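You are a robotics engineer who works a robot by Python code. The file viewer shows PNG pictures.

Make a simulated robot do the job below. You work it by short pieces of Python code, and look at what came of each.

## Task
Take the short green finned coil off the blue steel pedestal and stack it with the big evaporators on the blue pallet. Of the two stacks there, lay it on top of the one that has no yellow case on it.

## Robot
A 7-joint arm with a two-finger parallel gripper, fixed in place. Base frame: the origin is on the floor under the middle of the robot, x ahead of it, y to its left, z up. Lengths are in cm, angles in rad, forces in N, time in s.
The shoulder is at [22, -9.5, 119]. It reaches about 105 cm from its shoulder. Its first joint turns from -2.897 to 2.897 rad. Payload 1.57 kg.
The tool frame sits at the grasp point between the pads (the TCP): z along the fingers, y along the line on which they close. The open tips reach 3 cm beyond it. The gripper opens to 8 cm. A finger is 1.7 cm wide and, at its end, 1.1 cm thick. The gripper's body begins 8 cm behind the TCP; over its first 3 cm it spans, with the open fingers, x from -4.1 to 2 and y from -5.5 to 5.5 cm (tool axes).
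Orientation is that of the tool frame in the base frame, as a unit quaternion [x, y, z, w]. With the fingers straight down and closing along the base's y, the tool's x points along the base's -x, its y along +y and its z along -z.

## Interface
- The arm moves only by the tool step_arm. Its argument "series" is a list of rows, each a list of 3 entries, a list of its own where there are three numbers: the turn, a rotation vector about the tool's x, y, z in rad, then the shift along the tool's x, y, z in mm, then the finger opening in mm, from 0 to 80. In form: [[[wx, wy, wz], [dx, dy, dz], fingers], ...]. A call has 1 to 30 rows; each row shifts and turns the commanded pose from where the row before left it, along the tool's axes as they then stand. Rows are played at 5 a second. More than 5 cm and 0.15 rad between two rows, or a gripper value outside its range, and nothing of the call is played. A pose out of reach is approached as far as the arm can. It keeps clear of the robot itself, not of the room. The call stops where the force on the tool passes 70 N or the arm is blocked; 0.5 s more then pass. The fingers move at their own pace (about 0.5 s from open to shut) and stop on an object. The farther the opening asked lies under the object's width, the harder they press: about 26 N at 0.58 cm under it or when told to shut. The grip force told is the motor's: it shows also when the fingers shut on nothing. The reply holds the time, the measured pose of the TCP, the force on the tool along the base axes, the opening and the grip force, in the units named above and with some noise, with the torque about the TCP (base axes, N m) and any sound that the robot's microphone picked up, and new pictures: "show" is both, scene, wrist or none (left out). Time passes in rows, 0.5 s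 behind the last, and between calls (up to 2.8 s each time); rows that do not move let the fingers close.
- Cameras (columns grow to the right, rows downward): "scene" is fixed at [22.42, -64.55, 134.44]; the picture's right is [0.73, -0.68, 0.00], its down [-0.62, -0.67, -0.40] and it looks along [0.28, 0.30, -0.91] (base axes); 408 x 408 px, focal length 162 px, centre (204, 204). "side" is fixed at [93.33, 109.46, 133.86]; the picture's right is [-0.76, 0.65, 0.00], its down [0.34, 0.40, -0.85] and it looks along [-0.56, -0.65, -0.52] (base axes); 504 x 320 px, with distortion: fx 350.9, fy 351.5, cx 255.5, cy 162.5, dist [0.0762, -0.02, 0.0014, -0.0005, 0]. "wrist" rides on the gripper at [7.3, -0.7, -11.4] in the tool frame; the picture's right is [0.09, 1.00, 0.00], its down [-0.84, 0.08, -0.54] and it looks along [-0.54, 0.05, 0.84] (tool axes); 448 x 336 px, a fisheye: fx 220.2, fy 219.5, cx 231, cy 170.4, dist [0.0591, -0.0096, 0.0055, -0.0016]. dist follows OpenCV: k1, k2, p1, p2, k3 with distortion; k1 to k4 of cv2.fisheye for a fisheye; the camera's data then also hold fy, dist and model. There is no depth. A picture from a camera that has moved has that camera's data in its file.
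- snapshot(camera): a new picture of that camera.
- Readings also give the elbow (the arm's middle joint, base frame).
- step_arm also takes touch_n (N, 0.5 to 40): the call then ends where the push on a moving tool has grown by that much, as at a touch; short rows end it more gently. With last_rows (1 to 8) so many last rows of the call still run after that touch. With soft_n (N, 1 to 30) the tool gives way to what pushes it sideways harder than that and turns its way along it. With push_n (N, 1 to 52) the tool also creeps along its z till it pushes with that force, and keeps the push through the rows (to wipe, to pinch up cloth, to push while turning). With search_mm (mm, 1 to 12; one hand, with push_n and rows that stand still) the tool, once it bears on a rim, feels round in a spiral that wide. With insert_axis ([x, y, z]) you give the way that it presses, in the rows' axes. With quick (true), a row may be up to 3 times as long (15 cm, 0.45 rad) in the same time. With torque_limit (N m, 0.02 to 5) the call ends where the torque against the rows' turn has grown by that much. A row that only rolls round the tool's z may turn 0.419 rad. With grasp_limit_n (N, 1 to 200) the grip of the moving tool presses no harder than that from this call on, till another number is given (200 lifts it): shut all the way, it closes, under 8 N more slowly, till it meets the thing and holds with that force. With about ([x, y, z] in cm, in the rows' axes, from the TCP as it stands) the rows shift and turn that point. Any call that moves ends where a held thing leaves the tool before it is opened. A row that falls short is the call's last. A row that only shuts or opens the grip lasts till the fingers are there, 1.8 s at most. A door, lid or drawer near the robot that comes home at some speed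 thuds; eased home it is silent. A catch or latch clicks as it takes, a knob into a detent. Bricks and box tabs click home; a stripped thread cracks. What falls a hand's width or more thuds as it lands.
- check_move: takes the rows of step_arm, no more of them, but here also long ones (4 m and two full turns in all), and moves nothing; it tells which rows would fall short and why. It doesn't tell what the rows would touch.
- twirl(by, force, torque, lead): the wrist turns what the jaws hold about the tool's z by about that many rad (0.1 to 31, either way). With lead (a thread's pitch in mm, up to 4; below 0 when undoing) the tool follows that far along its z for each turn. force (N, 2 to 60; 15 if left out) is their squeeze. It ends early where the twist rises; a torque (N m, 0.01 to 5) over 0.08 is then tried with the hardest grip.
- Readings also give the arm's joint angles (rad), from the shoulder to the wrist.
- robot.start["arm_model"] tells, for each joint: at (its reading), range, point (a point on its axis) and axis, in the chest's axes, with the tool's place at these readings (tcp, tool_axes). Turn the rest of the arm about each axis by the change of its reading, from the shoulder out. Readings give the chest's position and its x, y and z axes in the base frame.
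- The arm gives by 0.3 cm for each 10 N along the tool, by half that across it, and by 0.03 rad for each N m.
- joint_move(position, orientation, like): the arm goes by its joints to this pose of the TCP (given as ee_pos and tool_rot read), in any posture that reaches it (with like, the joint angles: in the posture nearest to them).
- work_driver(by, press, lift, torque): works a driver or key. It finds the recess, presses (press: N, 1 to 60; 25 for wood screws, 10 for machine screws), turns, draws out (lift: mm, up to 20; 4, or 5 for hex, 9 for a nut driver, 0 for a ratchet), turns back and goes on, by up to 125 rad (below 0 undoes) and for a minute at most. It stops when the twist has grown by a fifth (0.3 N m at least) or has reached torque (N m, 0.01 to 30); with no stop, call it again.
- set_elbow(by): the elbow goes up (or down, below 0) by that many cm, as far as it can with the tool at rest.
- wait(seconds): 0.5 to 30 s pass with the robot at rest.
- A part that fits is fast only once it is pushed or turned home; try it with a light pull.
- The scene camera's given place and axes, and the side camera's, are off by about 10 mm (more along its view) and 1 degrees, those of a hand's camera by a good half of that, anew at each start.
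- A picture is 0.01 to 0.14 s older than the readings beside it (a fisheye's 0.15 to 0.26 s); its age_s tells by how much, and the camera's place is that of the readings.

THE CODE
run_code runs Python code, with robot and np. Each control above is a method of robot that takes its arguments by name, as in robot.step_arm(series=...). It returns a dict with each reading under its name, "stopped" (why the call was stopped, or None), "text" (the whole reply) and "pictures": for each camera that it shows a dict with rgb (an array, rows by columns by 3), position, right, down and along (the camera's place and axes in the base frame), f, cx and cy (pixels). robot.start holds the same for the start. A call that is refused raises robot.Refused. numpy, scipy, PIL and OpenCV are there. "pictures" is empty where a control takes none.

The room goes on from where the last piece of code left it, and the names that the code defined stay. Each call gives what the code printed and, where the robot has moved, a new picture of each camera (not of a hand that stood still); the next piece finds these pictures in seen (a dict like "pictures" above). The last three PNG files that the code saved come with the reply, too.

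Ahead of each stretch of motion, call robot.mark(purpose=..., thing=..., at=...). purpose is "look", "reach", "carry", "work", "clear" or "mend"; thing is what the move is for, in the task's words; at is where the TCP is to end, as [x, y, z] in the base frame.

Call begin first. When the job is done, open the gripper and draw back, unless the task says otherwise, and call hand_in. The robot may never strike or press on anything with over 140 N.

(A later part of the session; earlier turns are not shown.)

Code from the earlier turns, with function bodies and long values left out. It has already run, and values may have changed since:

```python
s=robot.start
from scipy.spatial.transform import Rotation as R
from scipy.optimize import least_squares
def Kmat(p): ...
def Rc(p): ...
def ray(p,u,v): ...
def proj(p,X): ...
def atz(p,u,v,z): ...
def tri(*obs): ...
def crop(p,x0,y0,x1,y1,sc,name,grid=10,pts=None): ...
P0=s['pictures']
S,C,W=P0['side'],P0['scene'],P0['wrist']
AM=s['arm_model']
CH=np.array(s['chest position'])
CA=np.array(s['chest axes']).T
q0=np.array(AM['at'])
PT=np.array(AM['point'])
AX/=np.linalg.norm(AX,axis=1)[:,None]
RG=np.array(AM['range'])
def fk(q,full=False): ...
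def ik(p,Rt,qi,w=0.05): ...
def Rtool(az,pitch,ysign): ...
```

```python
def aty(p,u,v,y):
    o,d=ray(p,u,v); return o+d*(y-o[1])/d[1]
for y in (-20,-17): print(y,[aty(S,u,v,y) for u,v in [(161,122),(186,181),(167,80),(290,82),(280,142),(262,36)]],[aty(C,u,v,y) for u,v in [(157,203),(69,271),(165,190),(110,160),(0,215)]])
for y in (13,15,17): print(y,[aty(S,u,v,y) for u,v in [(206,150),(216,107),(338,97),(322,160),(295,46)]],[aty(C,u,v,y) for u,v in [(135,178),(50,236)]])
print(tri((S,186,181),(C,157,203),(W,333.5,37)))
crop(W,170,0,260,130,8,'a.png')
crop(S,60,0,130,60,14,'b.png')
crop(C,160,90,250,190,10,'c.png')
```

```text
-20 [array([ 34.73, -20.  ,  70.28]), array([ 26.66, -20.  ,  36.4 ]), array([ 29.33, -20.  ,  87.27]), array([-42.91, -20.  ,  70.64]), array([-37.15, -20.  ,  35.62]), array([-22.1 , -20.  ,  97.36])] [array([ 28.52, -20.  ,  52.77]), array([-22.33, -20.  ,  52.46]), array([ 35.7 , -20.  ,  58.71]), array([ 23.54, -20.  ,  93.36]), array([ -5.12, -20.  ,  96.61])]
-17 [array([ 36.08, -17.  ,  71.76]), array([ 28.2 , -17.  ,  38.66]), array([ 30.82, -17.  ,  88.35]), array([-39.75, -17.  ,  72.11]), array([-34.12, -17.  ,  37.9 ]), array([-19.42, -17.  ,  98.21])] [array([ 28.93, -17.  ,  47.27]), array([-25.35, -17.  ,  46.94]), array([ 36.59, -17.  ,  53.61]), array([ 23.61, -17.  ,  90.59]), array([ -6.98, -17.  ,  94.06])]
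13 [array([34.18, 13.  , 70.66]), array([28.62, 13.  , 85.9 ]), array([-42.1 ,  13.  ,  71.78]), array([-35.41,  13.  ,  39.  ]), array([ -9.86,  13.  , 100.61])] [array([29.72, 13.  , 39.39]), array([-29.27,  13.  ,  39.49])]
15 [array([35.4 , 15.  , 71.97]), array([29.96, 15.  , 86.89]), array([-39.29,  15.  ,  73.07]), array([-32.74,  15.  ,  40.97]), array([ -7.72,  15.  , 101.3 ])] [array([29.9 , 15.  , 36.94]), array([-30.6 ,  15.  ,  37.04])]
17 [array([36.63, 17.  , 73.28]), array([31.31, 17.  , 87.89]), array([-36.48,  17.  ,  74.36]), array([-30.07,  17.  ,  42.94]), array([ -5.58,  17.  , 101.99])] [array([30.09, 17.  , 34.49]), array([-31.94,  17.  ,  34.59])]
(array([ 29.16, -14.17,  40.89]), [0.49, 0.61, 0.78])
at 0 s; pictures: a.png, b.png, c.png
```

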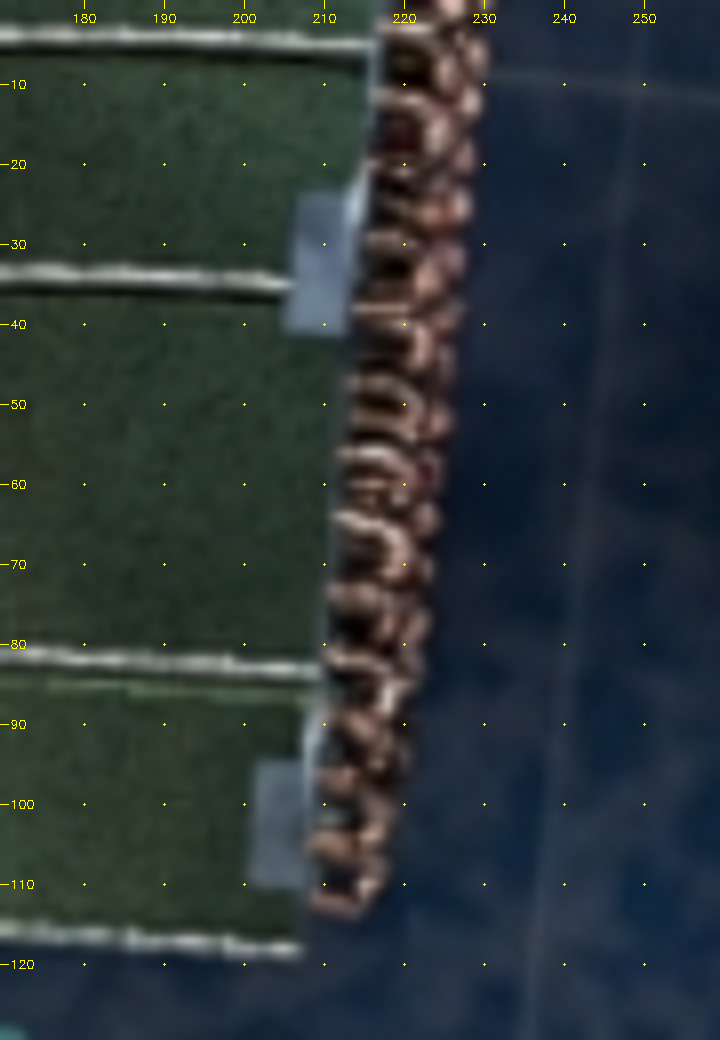

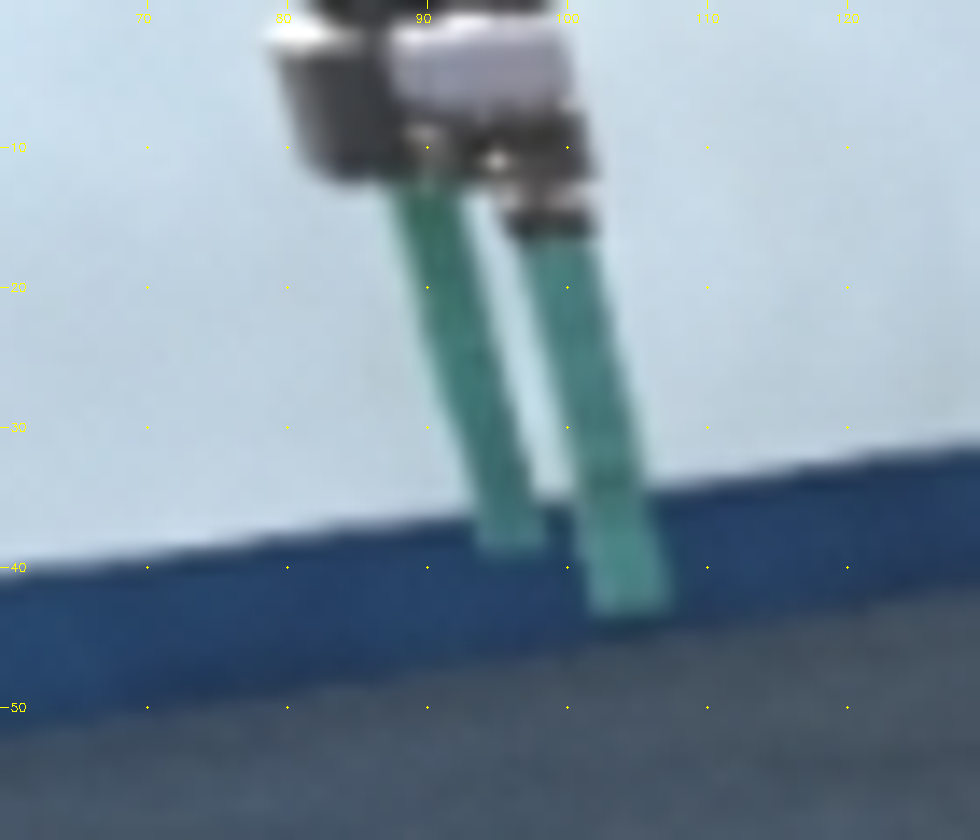

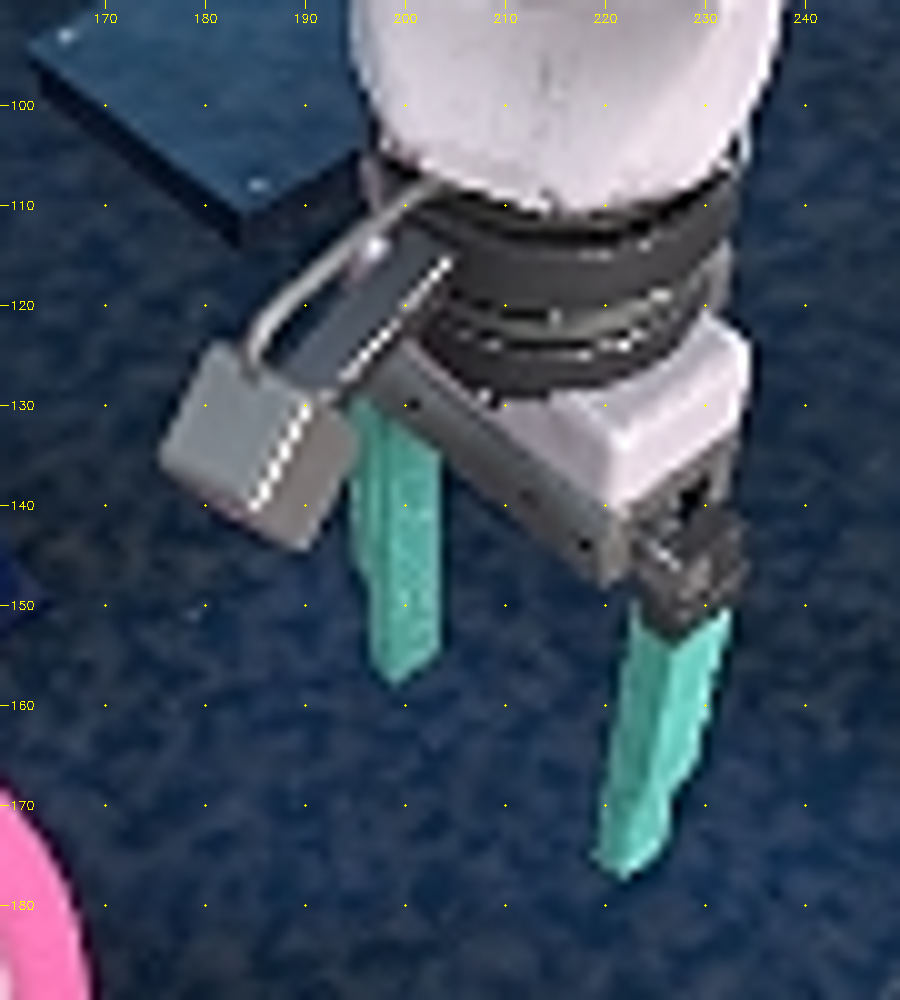

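```python
from scipy.spatial.transform import Slerp
def rows_from(poses,start,g=80):
    p0,R0=start; rows=[]
    for i,ps in enumerate(poses):
        p,Rt=ps[0],ps[1]; gg=ps[2] if len(ps)>2 else g
        rows.append([[float(x) for x in R.from_matrix(R0.T@Rt).as_rotvec()],[float(x) for x in 10*R0.T@(np.array(p,float)-p0)],float(gg)])
        p0,R0=np.array(p,float),Rt
    return rows
cur=(np.array(s['ee_pos']),R.from_quat(s['tool_rot']).as_matrix())
D=np.pi/180
def chk(poses,start=None):
    r=robot.check_move(series=rows_from(poses,start or cur)); return r
for ys in (1,-1):
    poses=[([68,0,92],Rtool(20*D,55*D,ys)),([58,42,76],Rtool(85*D,10*D,ys)),([50,47,70.7],Rtool(90*D,0,ys)),([27.5,47,70.7],Rtool(90*D,0,ys)),([27.5,50.5,70.7],Rtool(90*D,0,ys))]
    r=chk(poses); print(ys,r)
```

```text
1 {'stopped': None, 'text': "would fall short: row 4, 5 (row 4: the arm would meet the robot's body; short by 10.5 cm and 0.0 rad; another posture of the arm reaches the last pose)", 'would fall short': "row 4, 5 (row 4: the arm would meet the robot's body; short by 10.5 cm and 0.0 rad; another posture of the arm reaches the last pose)", 'pictures': {}}
-1 {'stopped': None, 'text': 'would fall short: row 1, 2, 3, 4, 5 (row 1: joint 4 at its end (1 is at the shoulder); short by 36.1 cm and 1.344 rad; another posture of the arm reaches the last pose)', 'would fall short': 'row 1, 2, 3, 4, 5 (row 1: joint 4 at its end (1 is at the shoulder); short by 36.1 cm and 1.344 rad; another posture of the arm reaches the last pose)', 'pictures': {}}
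at 0 s; pictures: scene, wrist, side
```

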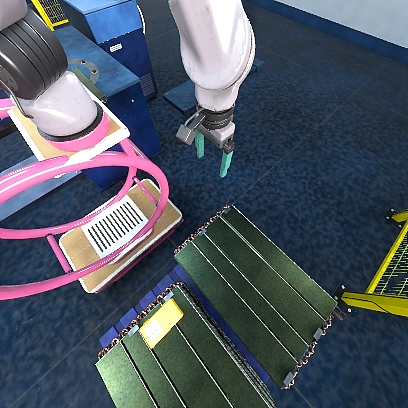

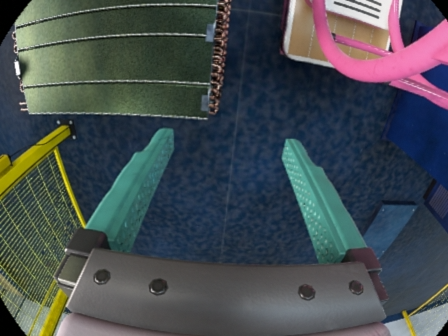

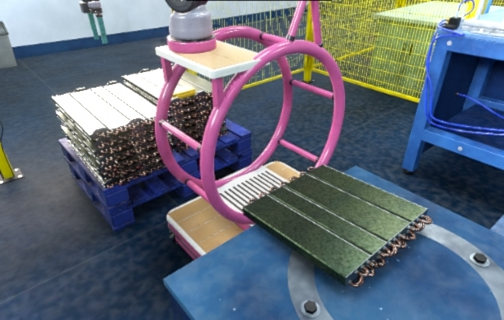

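```python
import time
SH=np.array([22.03,-9.59,119.02])
def ikq3(p,Rt,q3,qi):
    def f(x):
        q=np.r_[x[:2],q3,x[2:]]; a,b=fk(q); return np.r_[(a-p),30*R.from_matrix(Rt.T@b).as_rotvec()]
    r=least_squares(f,np.r_[qi[:2],qi[3:]]); x=r.x
    return np.r_[x[:2],q3,x[2:]],np.linalg.norm(r.fun)
for name,p,az,seeds in [('pick',[27.5,50,70.7],90*D,[[-1.48,1.71,-0.04,1.65,2.25,2.26,-2.36],[-1.47,1.71,-0.03,1.65,0.71,-2.25,2.38]]),
                  ('place',[39,-46,62],-90*D,[[0.86,2.03,0.06,1.7,2.7,2.8,-2.44],[0.59,2.03,-0.06,1.7,1.91,-2.32,2.96]])]:
    for sd in seeds:
        for q3 in (-0.9,-0.6,-0.3,0,0.3,0.6,0.9):
            q,e=ikq3(np.array(p,float),Rtool(az,0,1),q3,np.array(sd))
            print(name,q,round(e,2),fk(q,True)[2][3],'OK' if np.all(q>RG[:,0]) and np.all(q<RG[:,1]) else '')
        print()
```

```text
pick [-2.53  2.26 -0.9   1.67  3.77  1.41 -0.86] 0.0 [-2.32 11.29 89.41] 
pick [-2.13  1.93 -0.6   1.67  3.15  1.95 -1.46] 0.0 [  3.14  25.26 100.75] 
pick [-1.77  1.76 -0.3   1.67  2.59  2.23 -2.01] 0.0 [ 14.95  31.8  107.1 ] OK
pick [-1.42  1.71  0.    1.67  2.17  2.27 -2.42] 0.0 [ 28.23  32.47 109.12] OK
pick [-1.08  1.76  0.3   1.67  1.92  2.06 -2.67] 0.0 [ 40.75  28.   107.1 ] OK
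pick [-0.72  1.93  0.6   1.67  1.77  1.68 -2.81] 0.0 [ 50.17  18.33 100.75] OK
pick [-0.32  2.26  0.9   1.67  1.66  1.09 -2.9 ] 0.0 [51.36  3.38 89.41] 

pick [-2.53  2.26 -0.9   1.67  1.43 -1.41  3.08] 0.0 [-2.31 11.3  89.42] 
pick [-2.12  1.93 -0.6   1.67  1.28 -1.95  2.95] 0.0 [  3.15  25.27 100.75] OK
pick [-1.77  1.76 -0.3   1.67  1.05 -2.23  2.73] 0.0 [ 14.95  31.8  107.1 ] OK
pick [-1.42  1.71  0.    1.67  0.67 -2.27  2.35] 0.0 [ 28.23  32.47 109.11] OK
pick [-1.08  1.76  0.3   1.67  0.17 -2.06  1.86] 0.0 [ 40.74  28.   107.1 ] OK
pick [-0.72  1.93  0.6   1.67 -0.35 -1.68  1.35] 0.0 [ 50.16  18.34 100.75] OK
pick [-0.32  2.26  0.9   1.67 -0.89 -1.09  0.84] 0.0 [51.37  3.4  89.42] 

place [-0.97  2.7  -0.9   1.38  6.6   0.87 -2.6 ] 9.08 [33.81  1.88 78.58] 
place [-0.91  2.47 -0.6   1.64  5.85  0.55 -1.81] 1.91 [38.8   8.06 82.79] 
place [ 0.07  2.08 -0.3   1.67  4.16  1.57 -1.4 ] 0.0 [ 57.82 -13.36  94.32] 
place [ 0.69  2.    0.    1.67  3.16  2.43 -2.08] 0.0 [ 51.33 -33.59  97.32] 
place [ 1.23  2.04  0.3   1.65  1.85  3.14 -3.25] 3.86 [ 35.55 -44.15  96.03] 
place [ 2.24  2.47  0.6   1.64  1.28  2.25 -3.47] 1.9 [  8.85 -30.07  82.79] 
place [ 2.18  2.7   0.9   1.38 -0.49  4.19 -5.13] 9.07 [ 15.46 -24.68  78.59] 

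place [-0.97  2.7  -0.9   1.38  3.92 -0.87  1.  ] 9.08 [33.81  1.88 78.58] 
place [-0.9   2.47 -0.6   1.64  2.99 -0.55  1.61] 1.9 [38.81  8.06 82.79] 
place [ 0.07  2.08 -0.3   1.67  1.94 -1.57  2.67] 0.0 [ 57.82 -13.37  94.32] 
place [ 0.69  2.    0.    1.67  1.89 -2.43  2.93] 0.0 [ 51.32 -33.59  97.31] OK
place [ 1.23  2.04  0.3   1.65  1.85 -3.14  3.03] 3.86 [ 35.55 -44.15  96.03] 
place [ 2.24  2.48  0.6   1.64  1.28 -4.03  2.82] 1.9 [  8.85 -30.07  82.79] 
place [ 2.18  2.7   0.9   1.38  1.23 -4.19  2.87] 9.08 [ 15.47 -24.67  78.59]
at 0 s; pictures: none, as the robot has not moved
```

```python
pA=np.array([46,38,73.]); RA=Rtool(108*D,5*D,-1)
for q3 in (-0.3,0,0.3):
    qA,e=ikq3(pA,RA,q3,np.array([-0.7,1.76,0.3,1.67,0.17,-2.06,-1.28])); print(qA,e,fk(qA,True)[2][5])
qA,e=ikq3(pA,RA,0.0,np.array([-0.7,1.76,0.3,1.67,0.17,-2.06,-1.28]))
jp=[fk(q0+(qA-q0)*t) for t in np.linspace(0,1,11)[1:]]
for p,Rt in jp: print(p,Rt[:,2])
print(chk(jp)['text'])
for y in (47,48,49,50):
    print(y,chk(jp+[([40,y-1,70.7],Rtool(98*D,0,-1)),([27.5,y,70.7],Rtool(90*D,0,-1))])['text'])
```

```text
[-1.02  1.65 -0.3   1.72  0.01 -2.36 -0.66] 2.278523759778245e-13 [52.93 16.68 74.96]
[-0.7   1.6   0.    1.72 -0.57 -1.88 -1.13] 4.100175336962064e-14 [52.93 16.68 74.96]
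[-0.39  1.65  0.3   1.72 -1.02 -1.43 -1.42] 2.4032642210272233e-11 [52.92 16.68 74.97]
[ 51.89 -46.42  98.05] [ 0.07 -0.13 -0.99]
[ 61.9  -43.59  94.37] [ 0.21 -0.2  -0.96]
[ 71.53 -37.06  90.78] [ 0.38 -0.17 -0.91]
[ 79.27 -27.    87.31] [ 0.54 -0.04 -0.84]
[ 83.76 -14.22  84.02] [ 0.63  0.16 -0.76]
[84.03 -0.06 81.  ] [ 0.62  0.42 -0.66]
[79.74 13.8  78.32] [ 0.51  0.67 -0.54]
[71.21 25.65 76.08] [ 0.29  0.87 -0.41]
[59.47 34.04 74.3 ] [ 0.    0.97 -0.25]
[46. 38. 73.] [-0.31  0.95 -0.09]
every row is in reach
47 would fall short: row 12 (row 12: the arm would meet the robot's body; short by 8.8 cm and 0.087 rad; another posture of the arm reaches the last pose)
48 would fall short: row 12 (row 12: the arm would meet the robot's body; short by 7.1 cm and 0.087 rad; another posture of the arm reaches the last pose)
49 every row is in reach
50 every row is in reach
at 0 s; pictures: scene, wrist, side
```

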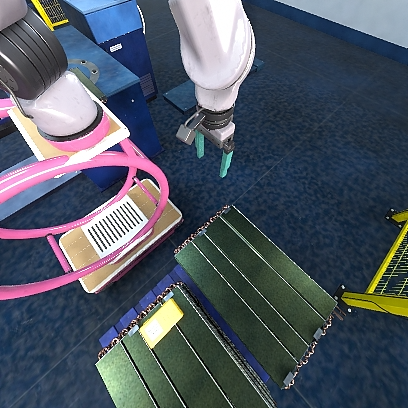

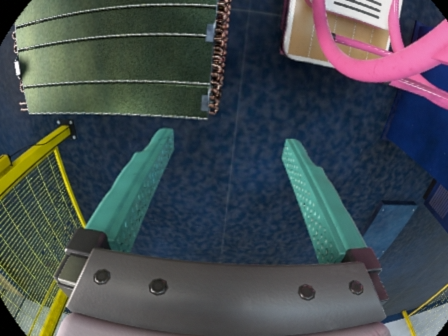

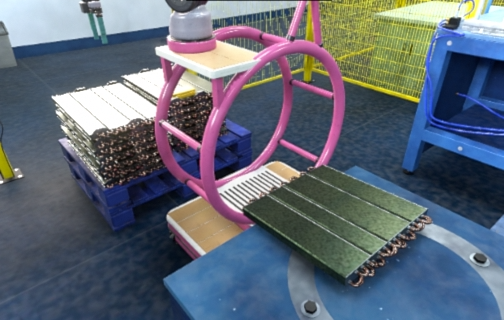

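```python
print('cabinet',[atz(C,u,v,0) for u,v in [(156,97),(147,102)]],'post',atz(C,342,298,0),atz(C,392,215,0),'floor plate',[atz(C,u,v,2) for u,v in [(163,95),(184,111),(264,62)]])
def polar(az,r,z,daz=0,pitch=0): return (np.array([SH[0]+r*np.cos(az*D),SH[1]+r*np.sin(az*D),z]),Rtool((az+daz)*D,pitch*D,-1))
pre=jp+[([40,49,70.7],Rtool(98*D,0,-1)),([27.5,50,70.7],Rtool(90*D,0,-1)),([27.5,51,78],Rtool(90*D,0,-1))]
car=[polar(a,r,z,d) for a,r,z,d in [(60,58,78,5),(30,55,78,0),(0,54,76,-5),(-30,52,73,-12),(-55,48,70,-18)]]
for x in (37,41):
  for y in (-52,-50,-48,-46,-44):
    print(x,y,chk(pre+car+[([x,y,68],Rtool(-90*D,0,-1)),([x,y,61.5],Rtool(-90*D,0,-1))])['text'])
```

```text
cabinet [array([120.37, 130.32,   0.  ]), array([106.34, 130.16,   0.  ])] post [  85.14 -143.32    0.  ] [ 176.72 -141.85    0.  ] floor plate [array([127.76, 124.54,   2.  ]), array([128.  ,  83.52,   2.  ]), array([280.88,  83.94,   2.  ])]
37 -52 would fall short: row 14, 15, 16, 17, 18, 19, 20 (row 14: the arm would meet the robot's body; short by 16.8 cm and 0.279 rad; another posture of the arm reaches the last pose)
37 -50 would fall short: row 14, 15, 16, 17, 18, 19, 20 (row 14: the arm would meet the robot's body; short by 16.8 cm and 0.279 rad; another posture of the arm reaches the last pose)
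37 -48 would fall short: row 14, 15, 16, 17, 18, 19, 20 (row 14: the arm would meet the robot's body; short by 16.8 cm and 0.279 rad; another posture of the arm reaches the last pose)
37 -46 would fall short: row 14, 15, 16, 17, 18, 19, 20 (row 14: the arm would meet the robot's body; short by 16.8 cm and 0.279 rad; no clear posture reaches the last pose from here; it does with the tool turned by [0.0, 0.0, -0.262] rad about the base axes)
37 -44 would fall short: row 14, 15, 16, 17, 18, 19, 20 (row 14: the arm would meet the robot's body; short by 16.8 cm and 0.279 rad; no clear posture reaches the last pose from here; it does with the tool turned by [0.0, 0.0, -0.524] rad about the base axes)
41 -52 would fall short: row 14, 15, 16, 17, 18, 19, 20 (row 14: the arm would meet the robot's body; short by 16.8 cm and 0.279 rad; another posture of the arm reaches the last pose)
41 -50 would fall short: row 14, 15, 16, 17, 18, 19, 20 (row 14: the arm would meet the robot's body; short by 16.8 cm and 0.279 rad; another posture of the arm reaches the last pose)
41 -48 would fall short: row 14, 15, 16, 17, 18, 19, 20 (row 14: the arm would meet the robot's body; short by 16.8 cm and 0.279 rad; another posture of the arm reaches the last pose)
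41 -46 would fall short: row 14, 15, 16, 17, 18, 19, 20 (row 14: the arm would meet the robot's body; short by 16.8 cm and 0.279 rad; another posture of the arm reaches the last pose)
41 -44 would fall short: row 14, 15, 16, 17, 18, 19, 20 (row 14: the arm would meet the robot's body; short by 16.8 cm and 0.279 rad; no clear posture reaches the last pose from here; it does with the tool turned by [-0.192, 0.0, -0.192] rad about the base axes)
at 0 s; pictures: scene, wrist, side
```

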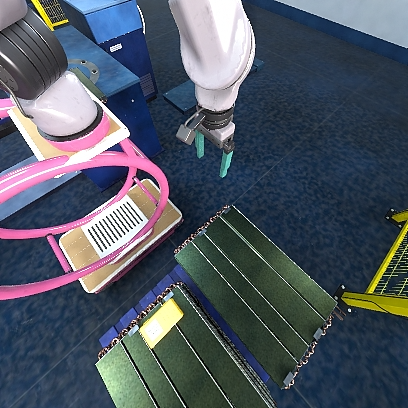

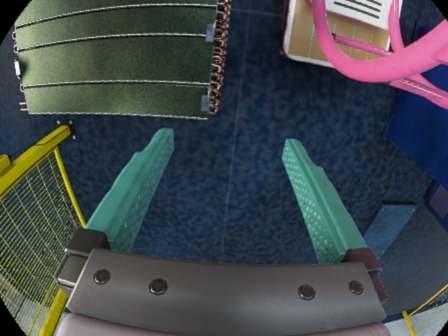

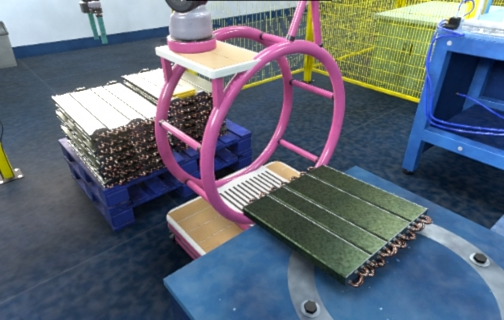

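```python
def wp(x,y,z,az,pitch=0):
    Rt=Rtool(az*D,pitch*D,-1); return (np.array([x,y,z],float)+22.5*Rt[:,2],Rt)
car=[wp(44,29,78,64),wp(55,16,78,32),wp(57,-4,76,-5),wp(53,-22,73,-48)]
for x in (37,41):
  for y in (-52,-50,-48,-47,-46,-45):
    print(x,y,chk(pre+car+[([x,min(y,-50),68],Rtool(-90*D,0,-1)),([x,y,61.5],Rtool(-90*D,0,-1))])['text'])
```

```text
37 -52 would fall short: row 18, 19 (row 18: joint 2, 6 at its end (1 is at the shoulder); short by 3.5 cm and 0.087 rad; another posture of the arm reaches the last pose)
37 -50 would fall short: row 18, 19 (row 18: joint 2, 6 at its end (1 is at the shoulder); short by 13.0 cm and 0.297 rad; another posture of the arm reaches the last pose)
37 -48 would fall short: row 18, 19 (row 18: joint 2, 6 at its end (1 is at the shoulder); short by 13.0 cm and 0.297 rad; another posture of the arm reaches the last pose)
37 -47 would fall short: row 18, 19 (row 18: joint 2, 6 at its end (1 is at the shoulder); short by 13.0 cm and 0.297 rad; no clear posture reaches the last pose from here; it does with the tool turned by [0.0, 0.0, -0.262] rad about the base axes)
37 -46 would fall short: row 18, 19 (row 18: joint 2, 6 at its end (1 is at the shoulder); short by 13.0 cm and 0.297 rad; no clear posture reaches the last pose from here; it does with the tool turned by [0.0, 0.0, -0.262] rad about the base axes)
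37 -45 would fall short: row 18, 19 (row 18: joint 2, 6 at its end (1 is at the shoulder); short by 13.0 cm and 0.297 rad; no clear posture reaches the last pose from here; it does with the tool turned by [0.0, 0.0, -0.262] rad about the base axes)
41 -52 would fall short: row 18, 19 (row 18: joint 2, 6 at its end (1 is at the shoulder); short by 6.5 cm and 0.157 rad; another posture of the arm reaches the last pose)
41 -50 would fall short: row 18, 19 (row 18: joint 2, 6 at its end (1 is at the shoulder); short by 11.1 cm and 0.279 rad; another posture of the arm reaches the last pose)
41 -48 would fall short: row 18, 19 (row 18: joint 2, 6 at its end (1 is at the shoulder); short by 11.1 cm and 0.279 rad; another posture of the arm reaches the last pose)
41 -47 would fall short: row 18, 19 (row 18: joint 2, 6 at its end (1 is at the shoulder); short by 11.1 cm and 0.279 rad; another posture of the arm reaches the last pose)
41 -46 would fall short: row 18, 19 (row 18: joint 2, 6 at its end (1 is at the shoulder); short by 11.1 cm and 0.279 rad; another posture of the arm reaches the last pose)
41 -45 would fall short: row 18, 19 (row 18: joint 2, 6 at its end (1 is at the shoulder); short by 11.1 cm and 0.279 rad; no clear posture reaches the last pose from here; it does with the tool turned by [-0.192, 0.0, -0.192] rad about the base axes)
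at 0 s; pictures: scene, wrist, side
```

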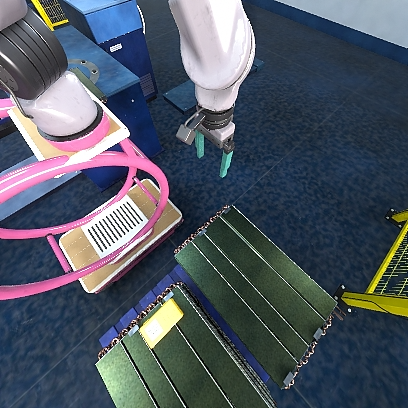

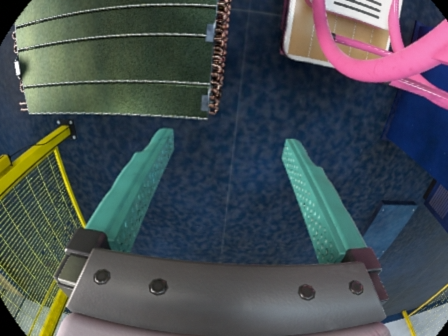

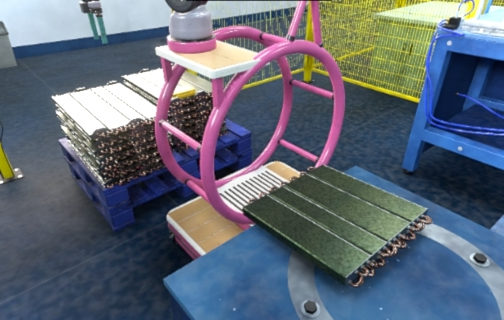

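```python
def jac(q):
    Rm=np.eye(3); t=np.zeros(3); P=[];A=[]
    for i in range(7):
        P.append(CH+CA@(Rm@PT[i]+t)); A.append(CA@Rm@AX[i])
        Ri=R.from_rotvec(AX[i]*(q[i]-q0[i])).as_matrix(); ti=PT[i]-Ri@PT[i]
        t=Rm@ti+t; Rm=Rm@Ri
    p=CH+CA@(Rm@np.array(AM['tcp'])+t); Rt=CA@Rm@np.array(AM['tool_axes']).T
    J=np.array([np.r_[np.cross(a,p-o)/100,a] for o,a in zip(P,A)]).T
    return p,Rt,J
def sim(q,poses,n=12,pr=True):
    q=np.array(q,float); p0,R0=fk(q); out=[]
    for ps in poses:
        p1,R1=np.array(ps[0],float),ps[1]; w=R.from_matrix(R0.T@R1).as_rotvec()
        for t in np.linspace(0,1,n+1)[1:]:
            pt=p0+(p1-p0)*t; Rt=R0@R.from_rotvec(w*t).as_matrix()
            for _ in range(3):
                p,Rr,J=jac(q); e=np.r_[(pt-p)/100,R.from_matrix(Rt@Rr.T).as_rotvec()]
                q=q+J.T@np.linalg.solve(J@J.T+1e-4*np.eye(6),e)
        p0,R0=p1,R1; out.append(q.copy())
        if pr: print(p1,q)
    return np.array(out)
_=sim(q0,pre+car+[([41,-50,68],Rtool(-90*D,0,-1)),([41,-50,61.5],Rtool(-90*D,0,-1))])
```

```text
[ 51.89 -46.42  98.05] [ 0.87  0.53 -0.    2.21 -0.19  0.29 -1.17]
[ 61.9  -43.59  94.37] [ 0.69  0.65 -0.01  2.16 -0.23  0.05 -1.16]
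[ 71.53 -37.06  90.78] [ 0.52  0.77 -0.01  2.1  -0.24 -0.19 -1.19]
[ 79.27 -27.    87.31] [ 0.37  0.89  0.03  2.05 -0.25 -0.42 -1.25]
[ 83.76 -14.22  84.02] [ 0.26  1.01  0.1   1.99 -0.28 -0.63 -1.32]
[84.03 -0.06 81.  ] [ 0.16  1.14  0.18  1.94 -0.37 -0.81 -1.39]
[79.74 13.8  78.32] [ 0.06  1.28  0.26  1.88 -0.51 -0.95 -1.45]
[71.21 25.65 76.08] [-0.05  1.41  0.32  1.83 -0.7  -1.07 -1.49]
[59.47 34.04 74.3 ] [-0.17  1.55  0.36  1.77 -0.92 -1.18 -1.49]
[46. 38. 73.] [-0.31  1.68  0.38  1.72 -1.13 -1.31 -1.48]
[40.  49.  70.7] [-0.45  1.88  0.59  1.56 -0.89 -1.29 -1.68]
[27.5 50.  70.7] [-0.54  2.06  0.75  1.67 -0.61 -1.43 -2.04]
[27.5 51.  78. ] [-0.51  1.95  0.81  1.84 -0.5  -1.42 -2.14]
[53.86 49.22 78.  ] [-0.24  1.92  0.85  1.7  -0.39 -1.43 -2.07]
[74.08 27.92 78.  ] [ 0.21  1.94  0.84  1.76 -0.25 -1.63 -2.07]
[79.41 -5.96 76.  ] [ 0.8   2.    0.76  1.86 -0.16 -1.88 -2.  ]
[ 68.06 -38.72  73.  ] [ 1.41  2.09  0.74  1.82 -0.04 -2.1  -1.9 ]
[ 41. -50.  68.] [ 2.1   2.3   0.64  1.81  0.01 -2.41 -1.76]
[ 41.  -50.   61.5] [ 2.04  2.38  0.63  1.6  -0.02 -2.34 -1.68]
at 0 s; pictures: none, as the robot has not moved
```

```python
pB=np.array([40,41,71.5]); RB=Rtool(115*D,0*D,-1)
rest=[([35,46.5,70.7],Rtool(112*D,0,-1)),([32,49.5,70.7],Rtool(104*D,0,-1)),([27.5,50,70.7],Rtool(90*D,0,-1)),([27.5,51,78],Rtool(90*D,0,-1))]+car+[([41,-50,68],Rtool(-90*D,0,-1)),([41,-48,61.5],Rtool(-90*D,0,-1)),([43,-41,61.5],Rtool(-115*D,0,-1))]
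for q3 in (-0.3,-0.45,-0.6):
    qB,e=ikq3(pB,RB,q3,np.array([-1.0,1.7,-0.3,1.7,0.,-2.3,-0.7])); print('qB',qB,e,fk(qB,True)[2][[3,5]])
    sim(qB,rest)
```

```text
qB [-1.15  1.73 -0.3   1.61  0.15 -2.5  -0.54] 4.460292358003429e-13 [[ 40.53  28.48 108.37]
 [ 49.51  20.61  71.5 ]]
[35.  46.5 70.7] [-1.28  1.73 -0.25  1.58  0.24 -2.36 -0.59]
[32.  49.5 70.7] [-1.35  1.71 -0.17  1.6   0.38 -2.27 -0.68]
[27.5 50.  70.7] [-1.39  1.71  0.03  1.67  0.62 -2.26 -0.83]
[27.5 51.  78. ] [-1.39  1.54  0.04  1.84  0.63 -2.26 -0.84]
[53.86 49.22 78.  ] [-1.14  1.53 -0.09  1.7   0.7  -2.04 -0.79]
[74.08 27.92 78.  ] [-0.79  1.54 -0.13  1.76  0.94 -2.1  -0.69]
[79.41 -5.96 76.  ] [-0.39  1.62 -0.19  1.86  1.28 -2.23 -0.45]
[ 68.06 -38.72  73.  ] [ 0.03  1.72 -0.27  1.82  1.48 -2.03 -0.42]
[ 41. -50.  68.] [ 0.35  1.88 -0.25  1.81  1.8  -1.84 -0.39]
[ 41.  -48.   61.5] [ 0.34  2.02 -0.2   1.62  1.85 -1.86 -0.45]
[ 43.  -41.   61.5] [ 0.36  1.94  0.01  1.48  2.25 -1.9  -0.68]
qB [-1.3   1.79 -0.45  1.61  0.65 -2.83 -0.11] 7.03016667836401e-12 [[ 34.67  30.11 106.01]
 [ 49.52  20.61  71.5 ]]
[35.  46.5 70.7] [-1.5   1.81 -0.46  1.58  0.74 -2.61 -0.16]
[32.  49.5 70.7] [-1.63  1.8  -0.43  1.6   0.84 -2.41 -0.26]
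[27.5 50.  70.7] [-1.74  1.75 -0.28  1.67  1.02 -2.25 -0.44]
[27.5 51.  78. ] [-1.76  1.59 -0.3   1.84  1.   -2.26 -0.41]
[53.86 49.22 78.  ] [-1.49  1.63 -0.45  1.7   0.98 -1.92 -0.46]
[74.08 27.92 78.  ] [-1.18  1.67 -0.51  1.76  1.16 -1.83 -0.41]
[79.41 -5.96 76.  ] [-0.83  1.79 -0.55  1.86  1.39 -1.74 -0.3 ]
[ 68.06 -38.72  73.  ] [-0.38  1.9  -0.57  1.82  1.54 -1.47 -0.39]
[ 41. -50.  68.] [-0.05  2.02 -0.46  1.81  1.86 -1.28 -0.52]
[ 41.  -48.   61.5] [-0.05  2.13 -0.4   1.62  1.97 -1.35 -0.6 ]
[ 43.  -41.   61.5] [ 0.06  1.97 -0.22  1.48  2.4  -1.49 -0.93]
qB [-1.46  1.86 -0.6   1.61  1.21 -3.14  0.4 ] 1.4104096654796305 [[ 28.82  30.53 103.22]
 [ 49.77  21.51  71.89]]
[35.  46.5 70.7] [-1.77  1.98 -0.71  1.58  1.28 -2.7   0.28]
[32.  49.5 70.7] [-1.9   1.96 -0.68  1.6   1.19 -2.34  0.04]
[27.5 50.  70.7] [-2.02  1.87 -0.52  1.67  1.23 -2.05 -0.24]
[27.5 51.  78. ] [-2.06  1.73 -0.57  1.84  1.19 -2.06 -0.18]
[53.86 49.22 78.  ] [-1.71  1.77 -0.69  1.7   1.11 -1.74 -0.29]
[74.08 27.92 78.  ] [-1.4   1.82 -0.72  1.76  1.23 -1.59 -0.29]
[79.41 -5.96 76.  ] [-1.05  1.94 -0.71  1.86  1.41 -1.44 -0.24]
[ 68.06 -38.72  73.  ] [-0.59  2.05 -0.71  1.82  1.56 -1.17 -0.38]
[ 41. -50.  68.] [-0.25  2.12 -0.55  1.81  1.93 -1.01 -0.61]
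[ 41.  -48.   61.5] [-0.24  2.2  -0.48  1.62  2.07 -1.11 -0.71]
[ 43.  -41.   61.5] [-0.07  2.   -0.31  1.48  2.5  -1.34 -1.05]
at 0 s; pictures: none, as the robot has not moved
```

```python
qB,e=ikq3(pB,RB,-0.3,np.array([-1.0,1.7,-0.3,1.7,0.,-2.3,-0.7]))
pA=np.array([50,36,77.]); RA=Rtool(106*D,10*D,-1)
qA=sim(qB,[(pA,RA)])[-1]; print(fk(qA,True)[2][[3,5]])
def bulge(qa,qb):
    ps=np.array([fk(qa+(qb-qa)*t)[0] for t in np.linspace(0,1,21)]); d=ps[-1]-ps[0]; d/=np.linalg.norm(d); v=ps-ps[0]
    return np.linalg.norm(v-np.outer(v@d,d),axis=1).max(), np.linalg.norm(np.diff(ps,axis=0),axis=1).sum(), ps[:,2].min()
print(bulge(q0,qA))
for dq2,dq4 in [(0,0),(0.1,0.2),(0.15,0.25)]:
    qM=(q0+qA)/2; qM[1]+=dq2; qM[3]+=dq4
    print(qM,fk(qM)[0],fk(qM)[1][:,2],fk(qM,True)[2][5],bulge(q0,qM),bulge(qM,qA))
```

```text
[50. 36. 77.] [-1.08  1.57 -0.46  1.83  0.13 -2.45 -0.49]
[[ 43.92  27.98 115.22]
 [ 56.11  14.7   80.91]]
(np.float64(41.09894901572196), np.float64(132.75643126490027), np.float64(77.00000002194002))
[-0.02  1.   -0.24  2.05  0.01 -0.96 -0.84] [ 85.67 -18.52  88.25] [ 0.78 -0.03 -0.62] [ 68.07 -17.96 102.25] (np.float64(10.538973414305504), np.float64(58.13154563321593), np.float64(88.25219658620198)) (np.float64(14.845288667511602), np.float64(74.73796903440811), np.float64(77.00000002194002))
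[-0.02  1.1  -0.24  2.25  0.01 -0.96 -0.84] [ 71.2  -18.27  79.14] [ 0.57 -0.04 -0.82] [ 58.46 -17.35  97.66] (np.float64(7.901886471041924), np.float64(49.262806714701185), np.float64(79.13660809225819)) (np.float64(15.021687868730291), np.float64(68.20920668333632), np.float64(77.00000002194002))
[-0.02  1.15 -0.24  2.3   0.01 -0.96 -0.84] [ 66.29 -18.15  76.49] [ 0.48 -0.04 -0.88] [ 55.44 -17.17  96.18] (np.float64(7.386220106429949), np.float64(47.56524683948513), np.float64(76.49005157931187)) (np.float64(15.299430157241142), np.float64(67.09710234230934), np.float64(76.2923963708192))
at 0 s; pictures: none, as the robot has not moved
```

```python
def state(r): return np.array(r['ee_pos'],float),R.from_quat(r['tool_rot']).as_matrix()
def jm(q):
    p,Rt=fk(q); return robot.joint_move(position=[float(x) for x in p],orientation=[float(x) for x in R.from_matrix(Rt).as_quat()],like=[float(x) for x in q])
qM=(q0+qA)/2; qM[1]+=0.02; qM[3]+=0.15
robot.mark(purpose='reach',thing='short green finned coil',at=[50,36,77])
r=jm(qM); print(r['text'])
if r['stopped'] is None:
    r=jm(qA); print(r['text'])
cur=state(r)
```

```text
clock: 3.7
ee_pos: [76.92, -18.31, 84.01]
tool_rot: [-0.57, 0.74, -0.236, 0.269]
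force: [-1.2, 0.0, 1.1]
moment: [0.04, 0.0, 0.02]
grip_width: 7.99
grasp_force: 0.2
joint angles: [-0.024, 1.011, -0.237, 2.204, 0.014, -0.956, -0.852]
elbow: [60.68, -9.39, 138.54]
chest position: [22.08, -0.09, 119.0]
chest axes: [[1.0, 0.0001, -0.0011], [0.0, 1.0, 0.0006], [0.0011, -0.0006, 1.0]]
clock: 7.4
ee_pos: [50.11, 36.08, 77.04]
tool_rot: [0.758, 0.106, -0.089, -0.637]
force: [-0.3, -0.6, -0.2]
moment: [-0.02, 0.04, -0.01]
grip_width: 7.99
grasp_force: 0.0
joint angles: [-1.08, 1.569, -0.457, 1.834, 0.122, -2.443, -0.497]
elbow: [43.73, 28.0, 115.42]
chest position: [22.07, 0.02, 118.85]
chest axes: [[1.0, 0.0, -0.0009], [0.0, 1.0, -0.0005], [0.0009, 0.0005, 1.0]]
at 7 s; pictures: scene, wrist, side
```

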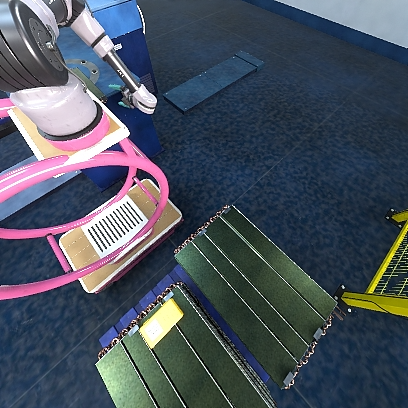

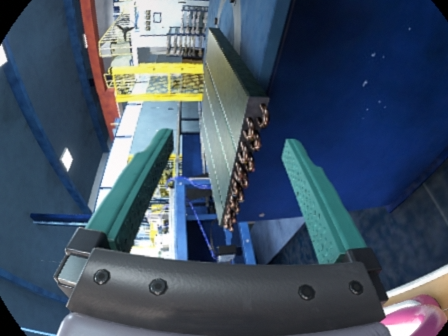

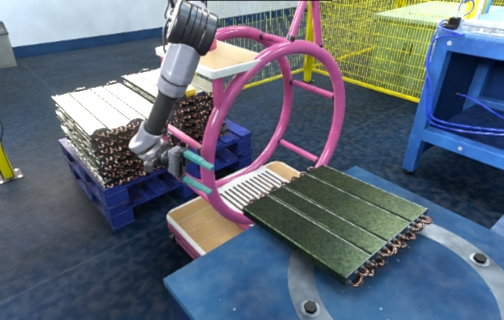

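```python
P1=dict(seen); cur1=cur
print({a:b for a,b in P1['wrist'].items() if a!='rgb'})
def tips(cur,g=8.0,zz=3.0):
    p,Rt=cur; return [p+Rt@np.array([sx*0.85,sy*(g/2+d),zz]) for sy in (1,-1) for sx in (1,-1) for d in (0,1.1)]
crop(P1['wrist'],190,10,300,140,9,'a.png')
crop(P1['wrist'],190,120,300,250,9,'b.png')
crop(P1['side'],160,135,270,225,11,'c.png',pts=proj(P1['side'],tips(cur)))
```

```text
{'position': array([60.09, 27.22, 79.7 ]), 'right': array([ 0.13, -0.14, -0.98]), 'down': array([-0.66, -0.76,  0.02]), 'along': array([-0.74,  0.64, -0.2 ]), 'f': 220.2, 'cx': 231.0, 'cy': 170.4, 'fy': 219.5, 'dist': array([ 0.06, -0.01,  0.01, -0.  ]), 'model': 'fisheye', 'age_s': 0.23}
at 7 s; pictures: a.png, b.png, c.png
```

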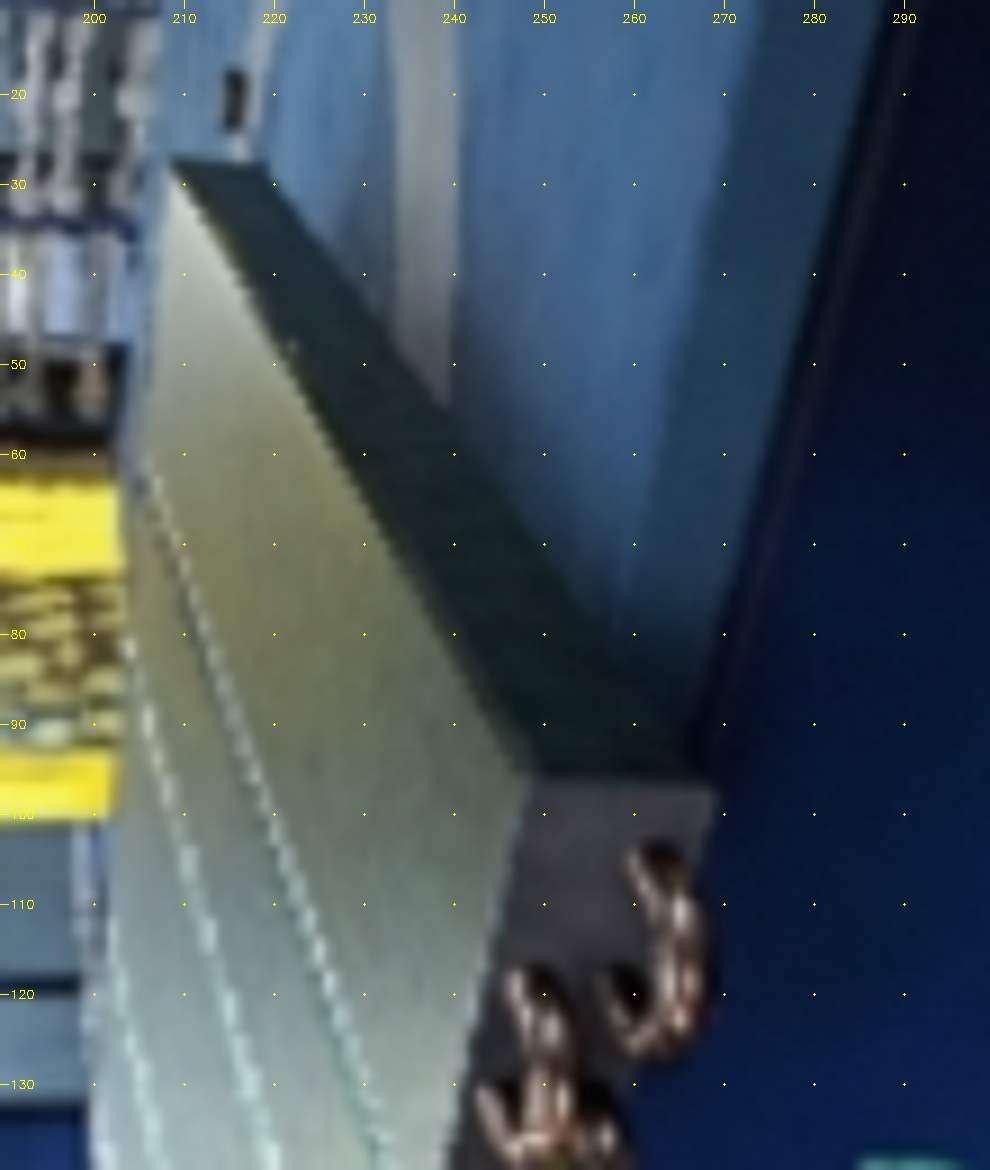

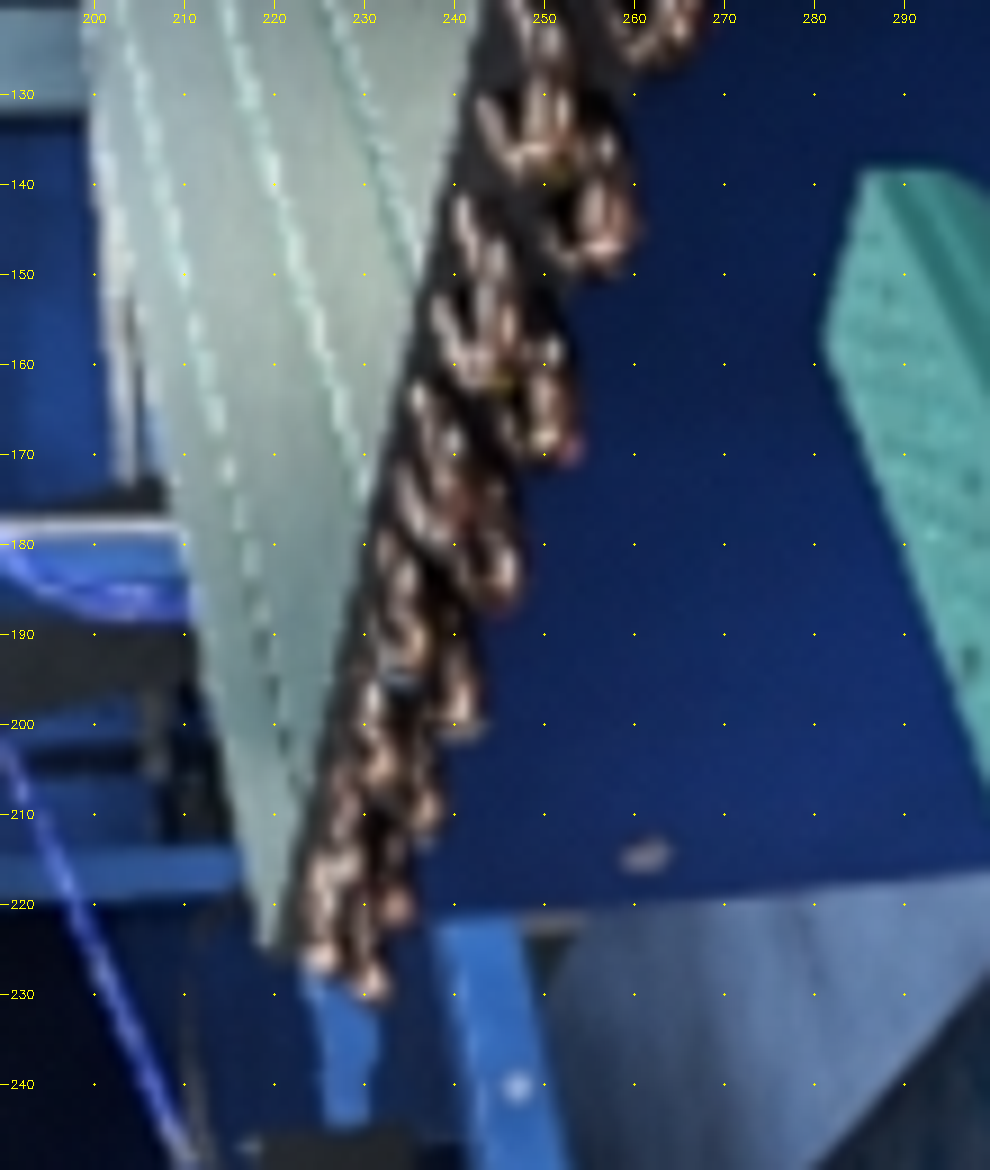

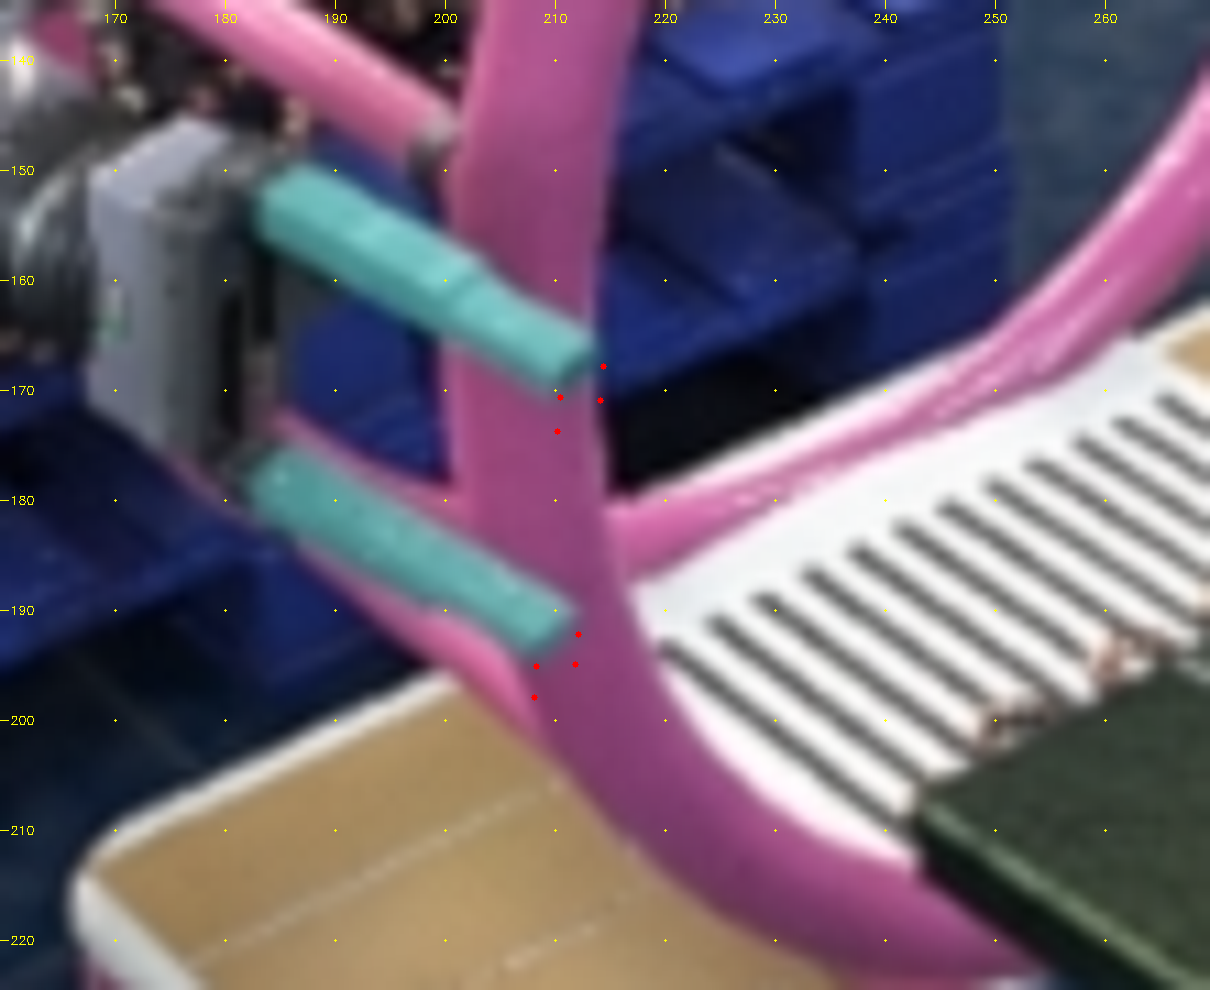

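```python
cur0=state(s)
def adj(p,d,Rt=None):
    q=dict(p); M=np.eye(3) if Rt is None else Rt
    Rr=R.from_rotvec(M@d[3:]).as_matrix()@Rc(p)
    q['position']=np.array(p['position'])+M@d[:3]; q['right'],q['down'],q['along']=Rr.T; return q
def rect(c,sx,sy,dz=0):
    x,y,z,w,l,a=c[:6]; return np.array([x+np.cos(a)*sx*w/2-np.sin(a)*sy*l/2,y+np.sin(a)*sx*w/2+np.cos(a)*sy*l/2,z+dz])
def tp(cur,v): return cur[0]+cur[1]@np.array(v,float)
def lres(p,A,B,u,v):
    o,d=ray(p,u,v); n=np.cross(A-o,B-o); return p['f']*(n@d)/np.linalg.norm(n)
extra=[]
def res(x,pr=False):
    S=adj(P0['side'],x[0:6]); C=adj(P0['scene'],x[6:12]); W0=adj(P0['wrist'],x[12:18],cur0[1]); W1=adj(P1['wrist'],x[12:18],cur1[1])
    co=x[18:24]; th=x[24]; px1,px0,py,pa=x[25:29]; st=x[29:35]; pz=co[2]-th
    PA=np.array([px1,py+pa*(px1-27),pz]); PB=np.array([px0,py+pa*(px0-27),pz])
    o=[(S,tp(cur1,[0,-4.5,3]),211.3,167.5,.6),(S,tp(cur1,[0,4.5,3]),209.3,191.5,.6),(S,tp(cur0,[0,-4.5,3]),96.2,38.6,.6),(S,tp(cur0,[0,4.5,3]),104.5,42.8,.6),
       (C,tp(cur0,[0,-4.5,3]),222.5,175,1),(C,tp(cur0,[0,4.5,3]),199.5,155,1),
       (W1,tp(cur1,[0,4,3]),283.2,148.2,1.5),(W1,tp(cur1,[0,-4,3]),173.3,138.5,1.5),
       (S,rect(co,1,-1),242.8,207.8,.6),(S,rect(co,-1,-1),323,164.5,.6),(S,rect(co,-1,1),427,208,.6),(S,rect(co,1,1),345,277,.6),(S,rect(co,1,1,-th),344.3,285,1),(S,rect(co,1,-1,-th),243,214,1),
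       (W1,rect(co,1,-1),248.5,95.5,.6),(W1,rect(co,1,-1,-th),269,97.5,.6),(W1,rect(co,1,1),208.3,27.5,.6),(W1,rect(co,1,1,-th),218.5,28,.6),(W1,rect(co,-1,-1),219.7,225,.8),(W1,rect(co,-1,1),199,135,3),
       (C,rect(co,1,-1),105,95.5,1),(C,rect(co,1,1),76.5,67,1),
       (S,PA,163,278.5,.7),(S,PB,355.5,165,.7),(C,PA,139.5,78.5,.7),
       (C,rect(st,1,1),232,204.5,.7),(C,rect(st,1,-1),337,302,.7),(C,rect(st,-1,-1),281.5,389,.7),(C,rect(st,-1,1),173.5,255.5,.7),
       (S,rect(st,1,1),90,135.5,1),(S,rect(st,1,-1),51,96.5,1),(S,rect(st,-1,-1),120.5,82.5,1),(W0,rect(st,1,1),207.5,119,.7),(W0,rect(st,1,-1),28.5,113.5,1)]
    out=[]
    for p,X,u,v,sg in o:
        e=proj(p,X)[0]-[u,v]; out+=list(e/sg)
        if pr: print(u,v,e)
    for p,u,v in [(S,255,223.5),(W1,274,12),(W1,267,40),(W1,259,78)]: out.append(lres(p,PA,PB,u,v)/.7)
    for f in extra: out+=list(f(x,S,C,co,th,PA,PB,st))
    out+=list(x[0:3]/1)+list(x[3:6]/.015)+list(x[6:9]/1)+list(x[9:12]/.015)+list(x[12:15]/.5)+list(x[15:18]/.01)
    return np.array(out)
x0=np.r_[np.zeros(18),27.5,65.5,72,35.5,33,0.05,2.5,73,-1,53.6,0,36.5,-79,59,37,58,0]
def fit():
    global X
    f=least_squares(res,x0,loss='soft_l1',x_scale='jac'); X=f.x; sd=np.sqrt(np.diag(np.linalg.inv(f.jac.T@f.jac)))
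    with np.printoptions(precision=3):
        print('cost',f.cost); print('side',X[:6],'\nscene',X[6:12],'\nwrist',X[12:18]); print('coil',X[18:25],sd[18:25]); print('ped',X[25:29],sd[25:29]); print('stack',X[29:35],sd[29:35])
fit(); _=res(X,True)
crop(P1['wrist'],60,110,390,280,4,'a.png')
```

```text
cost 68.42905229442395
side [-0.623  0.62  -0.144 -0.001 -0.017 -0.001] 
scene [ 0.233 -0.121 -0.529  0.004 -0.012  0.005] 
wrist [ 0.236 -0.454  0.434 -0.042 -0.038  0.002]
coil [28.531 66.19  71.867 34.974 33.556  0.027  2.709] [0.378 0.313 0.178 0.523 0.346 0.006 0.119]
ped [73.875  2.1   55.151 -0.007] [0.297 0.883 0.335 0.008]
stack [ 37.745 -78.406  58.835  37.473  58.254  -0.008] [0.484 0.675 0.544 0.595 0.862 0.007]
211.3 167.5 [ 0.21 -0.3 ]
209.3 191.5 [ 0.48 -0.34]
96.2 38.6 [-0.11  0.12]
104.5 42.8 [ 0.05 -0.01]
222.5 175 [0.64 0.36]
199.5 155 [0.36 0.25]
283.2 148.2 [-0.37 -2.17]
173.3 138.5 [1.15 1.12]
242.8 207.8 [ 0.32 -1.36]
323 164.5 [ 0.07 -4.09]
427 208 [-3.59  0.37]
345 277 [0.23 3.15]
344.3 285 [-0.49  3.66]
243 214 [0.42 0.02]
248.5 95.5 [-0.37  0.33]
269 97.5 [-0.13 -0.61]
208.3 27.5 [ 5.84 -0.05]
218.5 28 [6.65 0.27]
219.7 225 [-0.28  2.  ]
199 135 [5.36 0.01]
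105 95.5 [-1.57 -0.55]
76.5 67 [0.79 4.89]
163 278.5 [-0.21 -0.16]
355.5 165 [-0.09 -0.16]
139.5 78.5 [-0.44 -0.05]
232 204.5 [-0.07 -0.67]
337 302 [ 0.3  -0.12]
281.5 389 [-0.86  0.15]
173.5 255.5 [ 0.15 -0.2 ]
90 135.5 [-0.82 -0.38]
51 96.5 [0.99 2.01]
120.5 82.5 [-1.83  1.11]
207.5 119 [-0.09 -1.42]
28.5 113.5 [-1.03  2.78]
at 7 s; pictures: a.png
```

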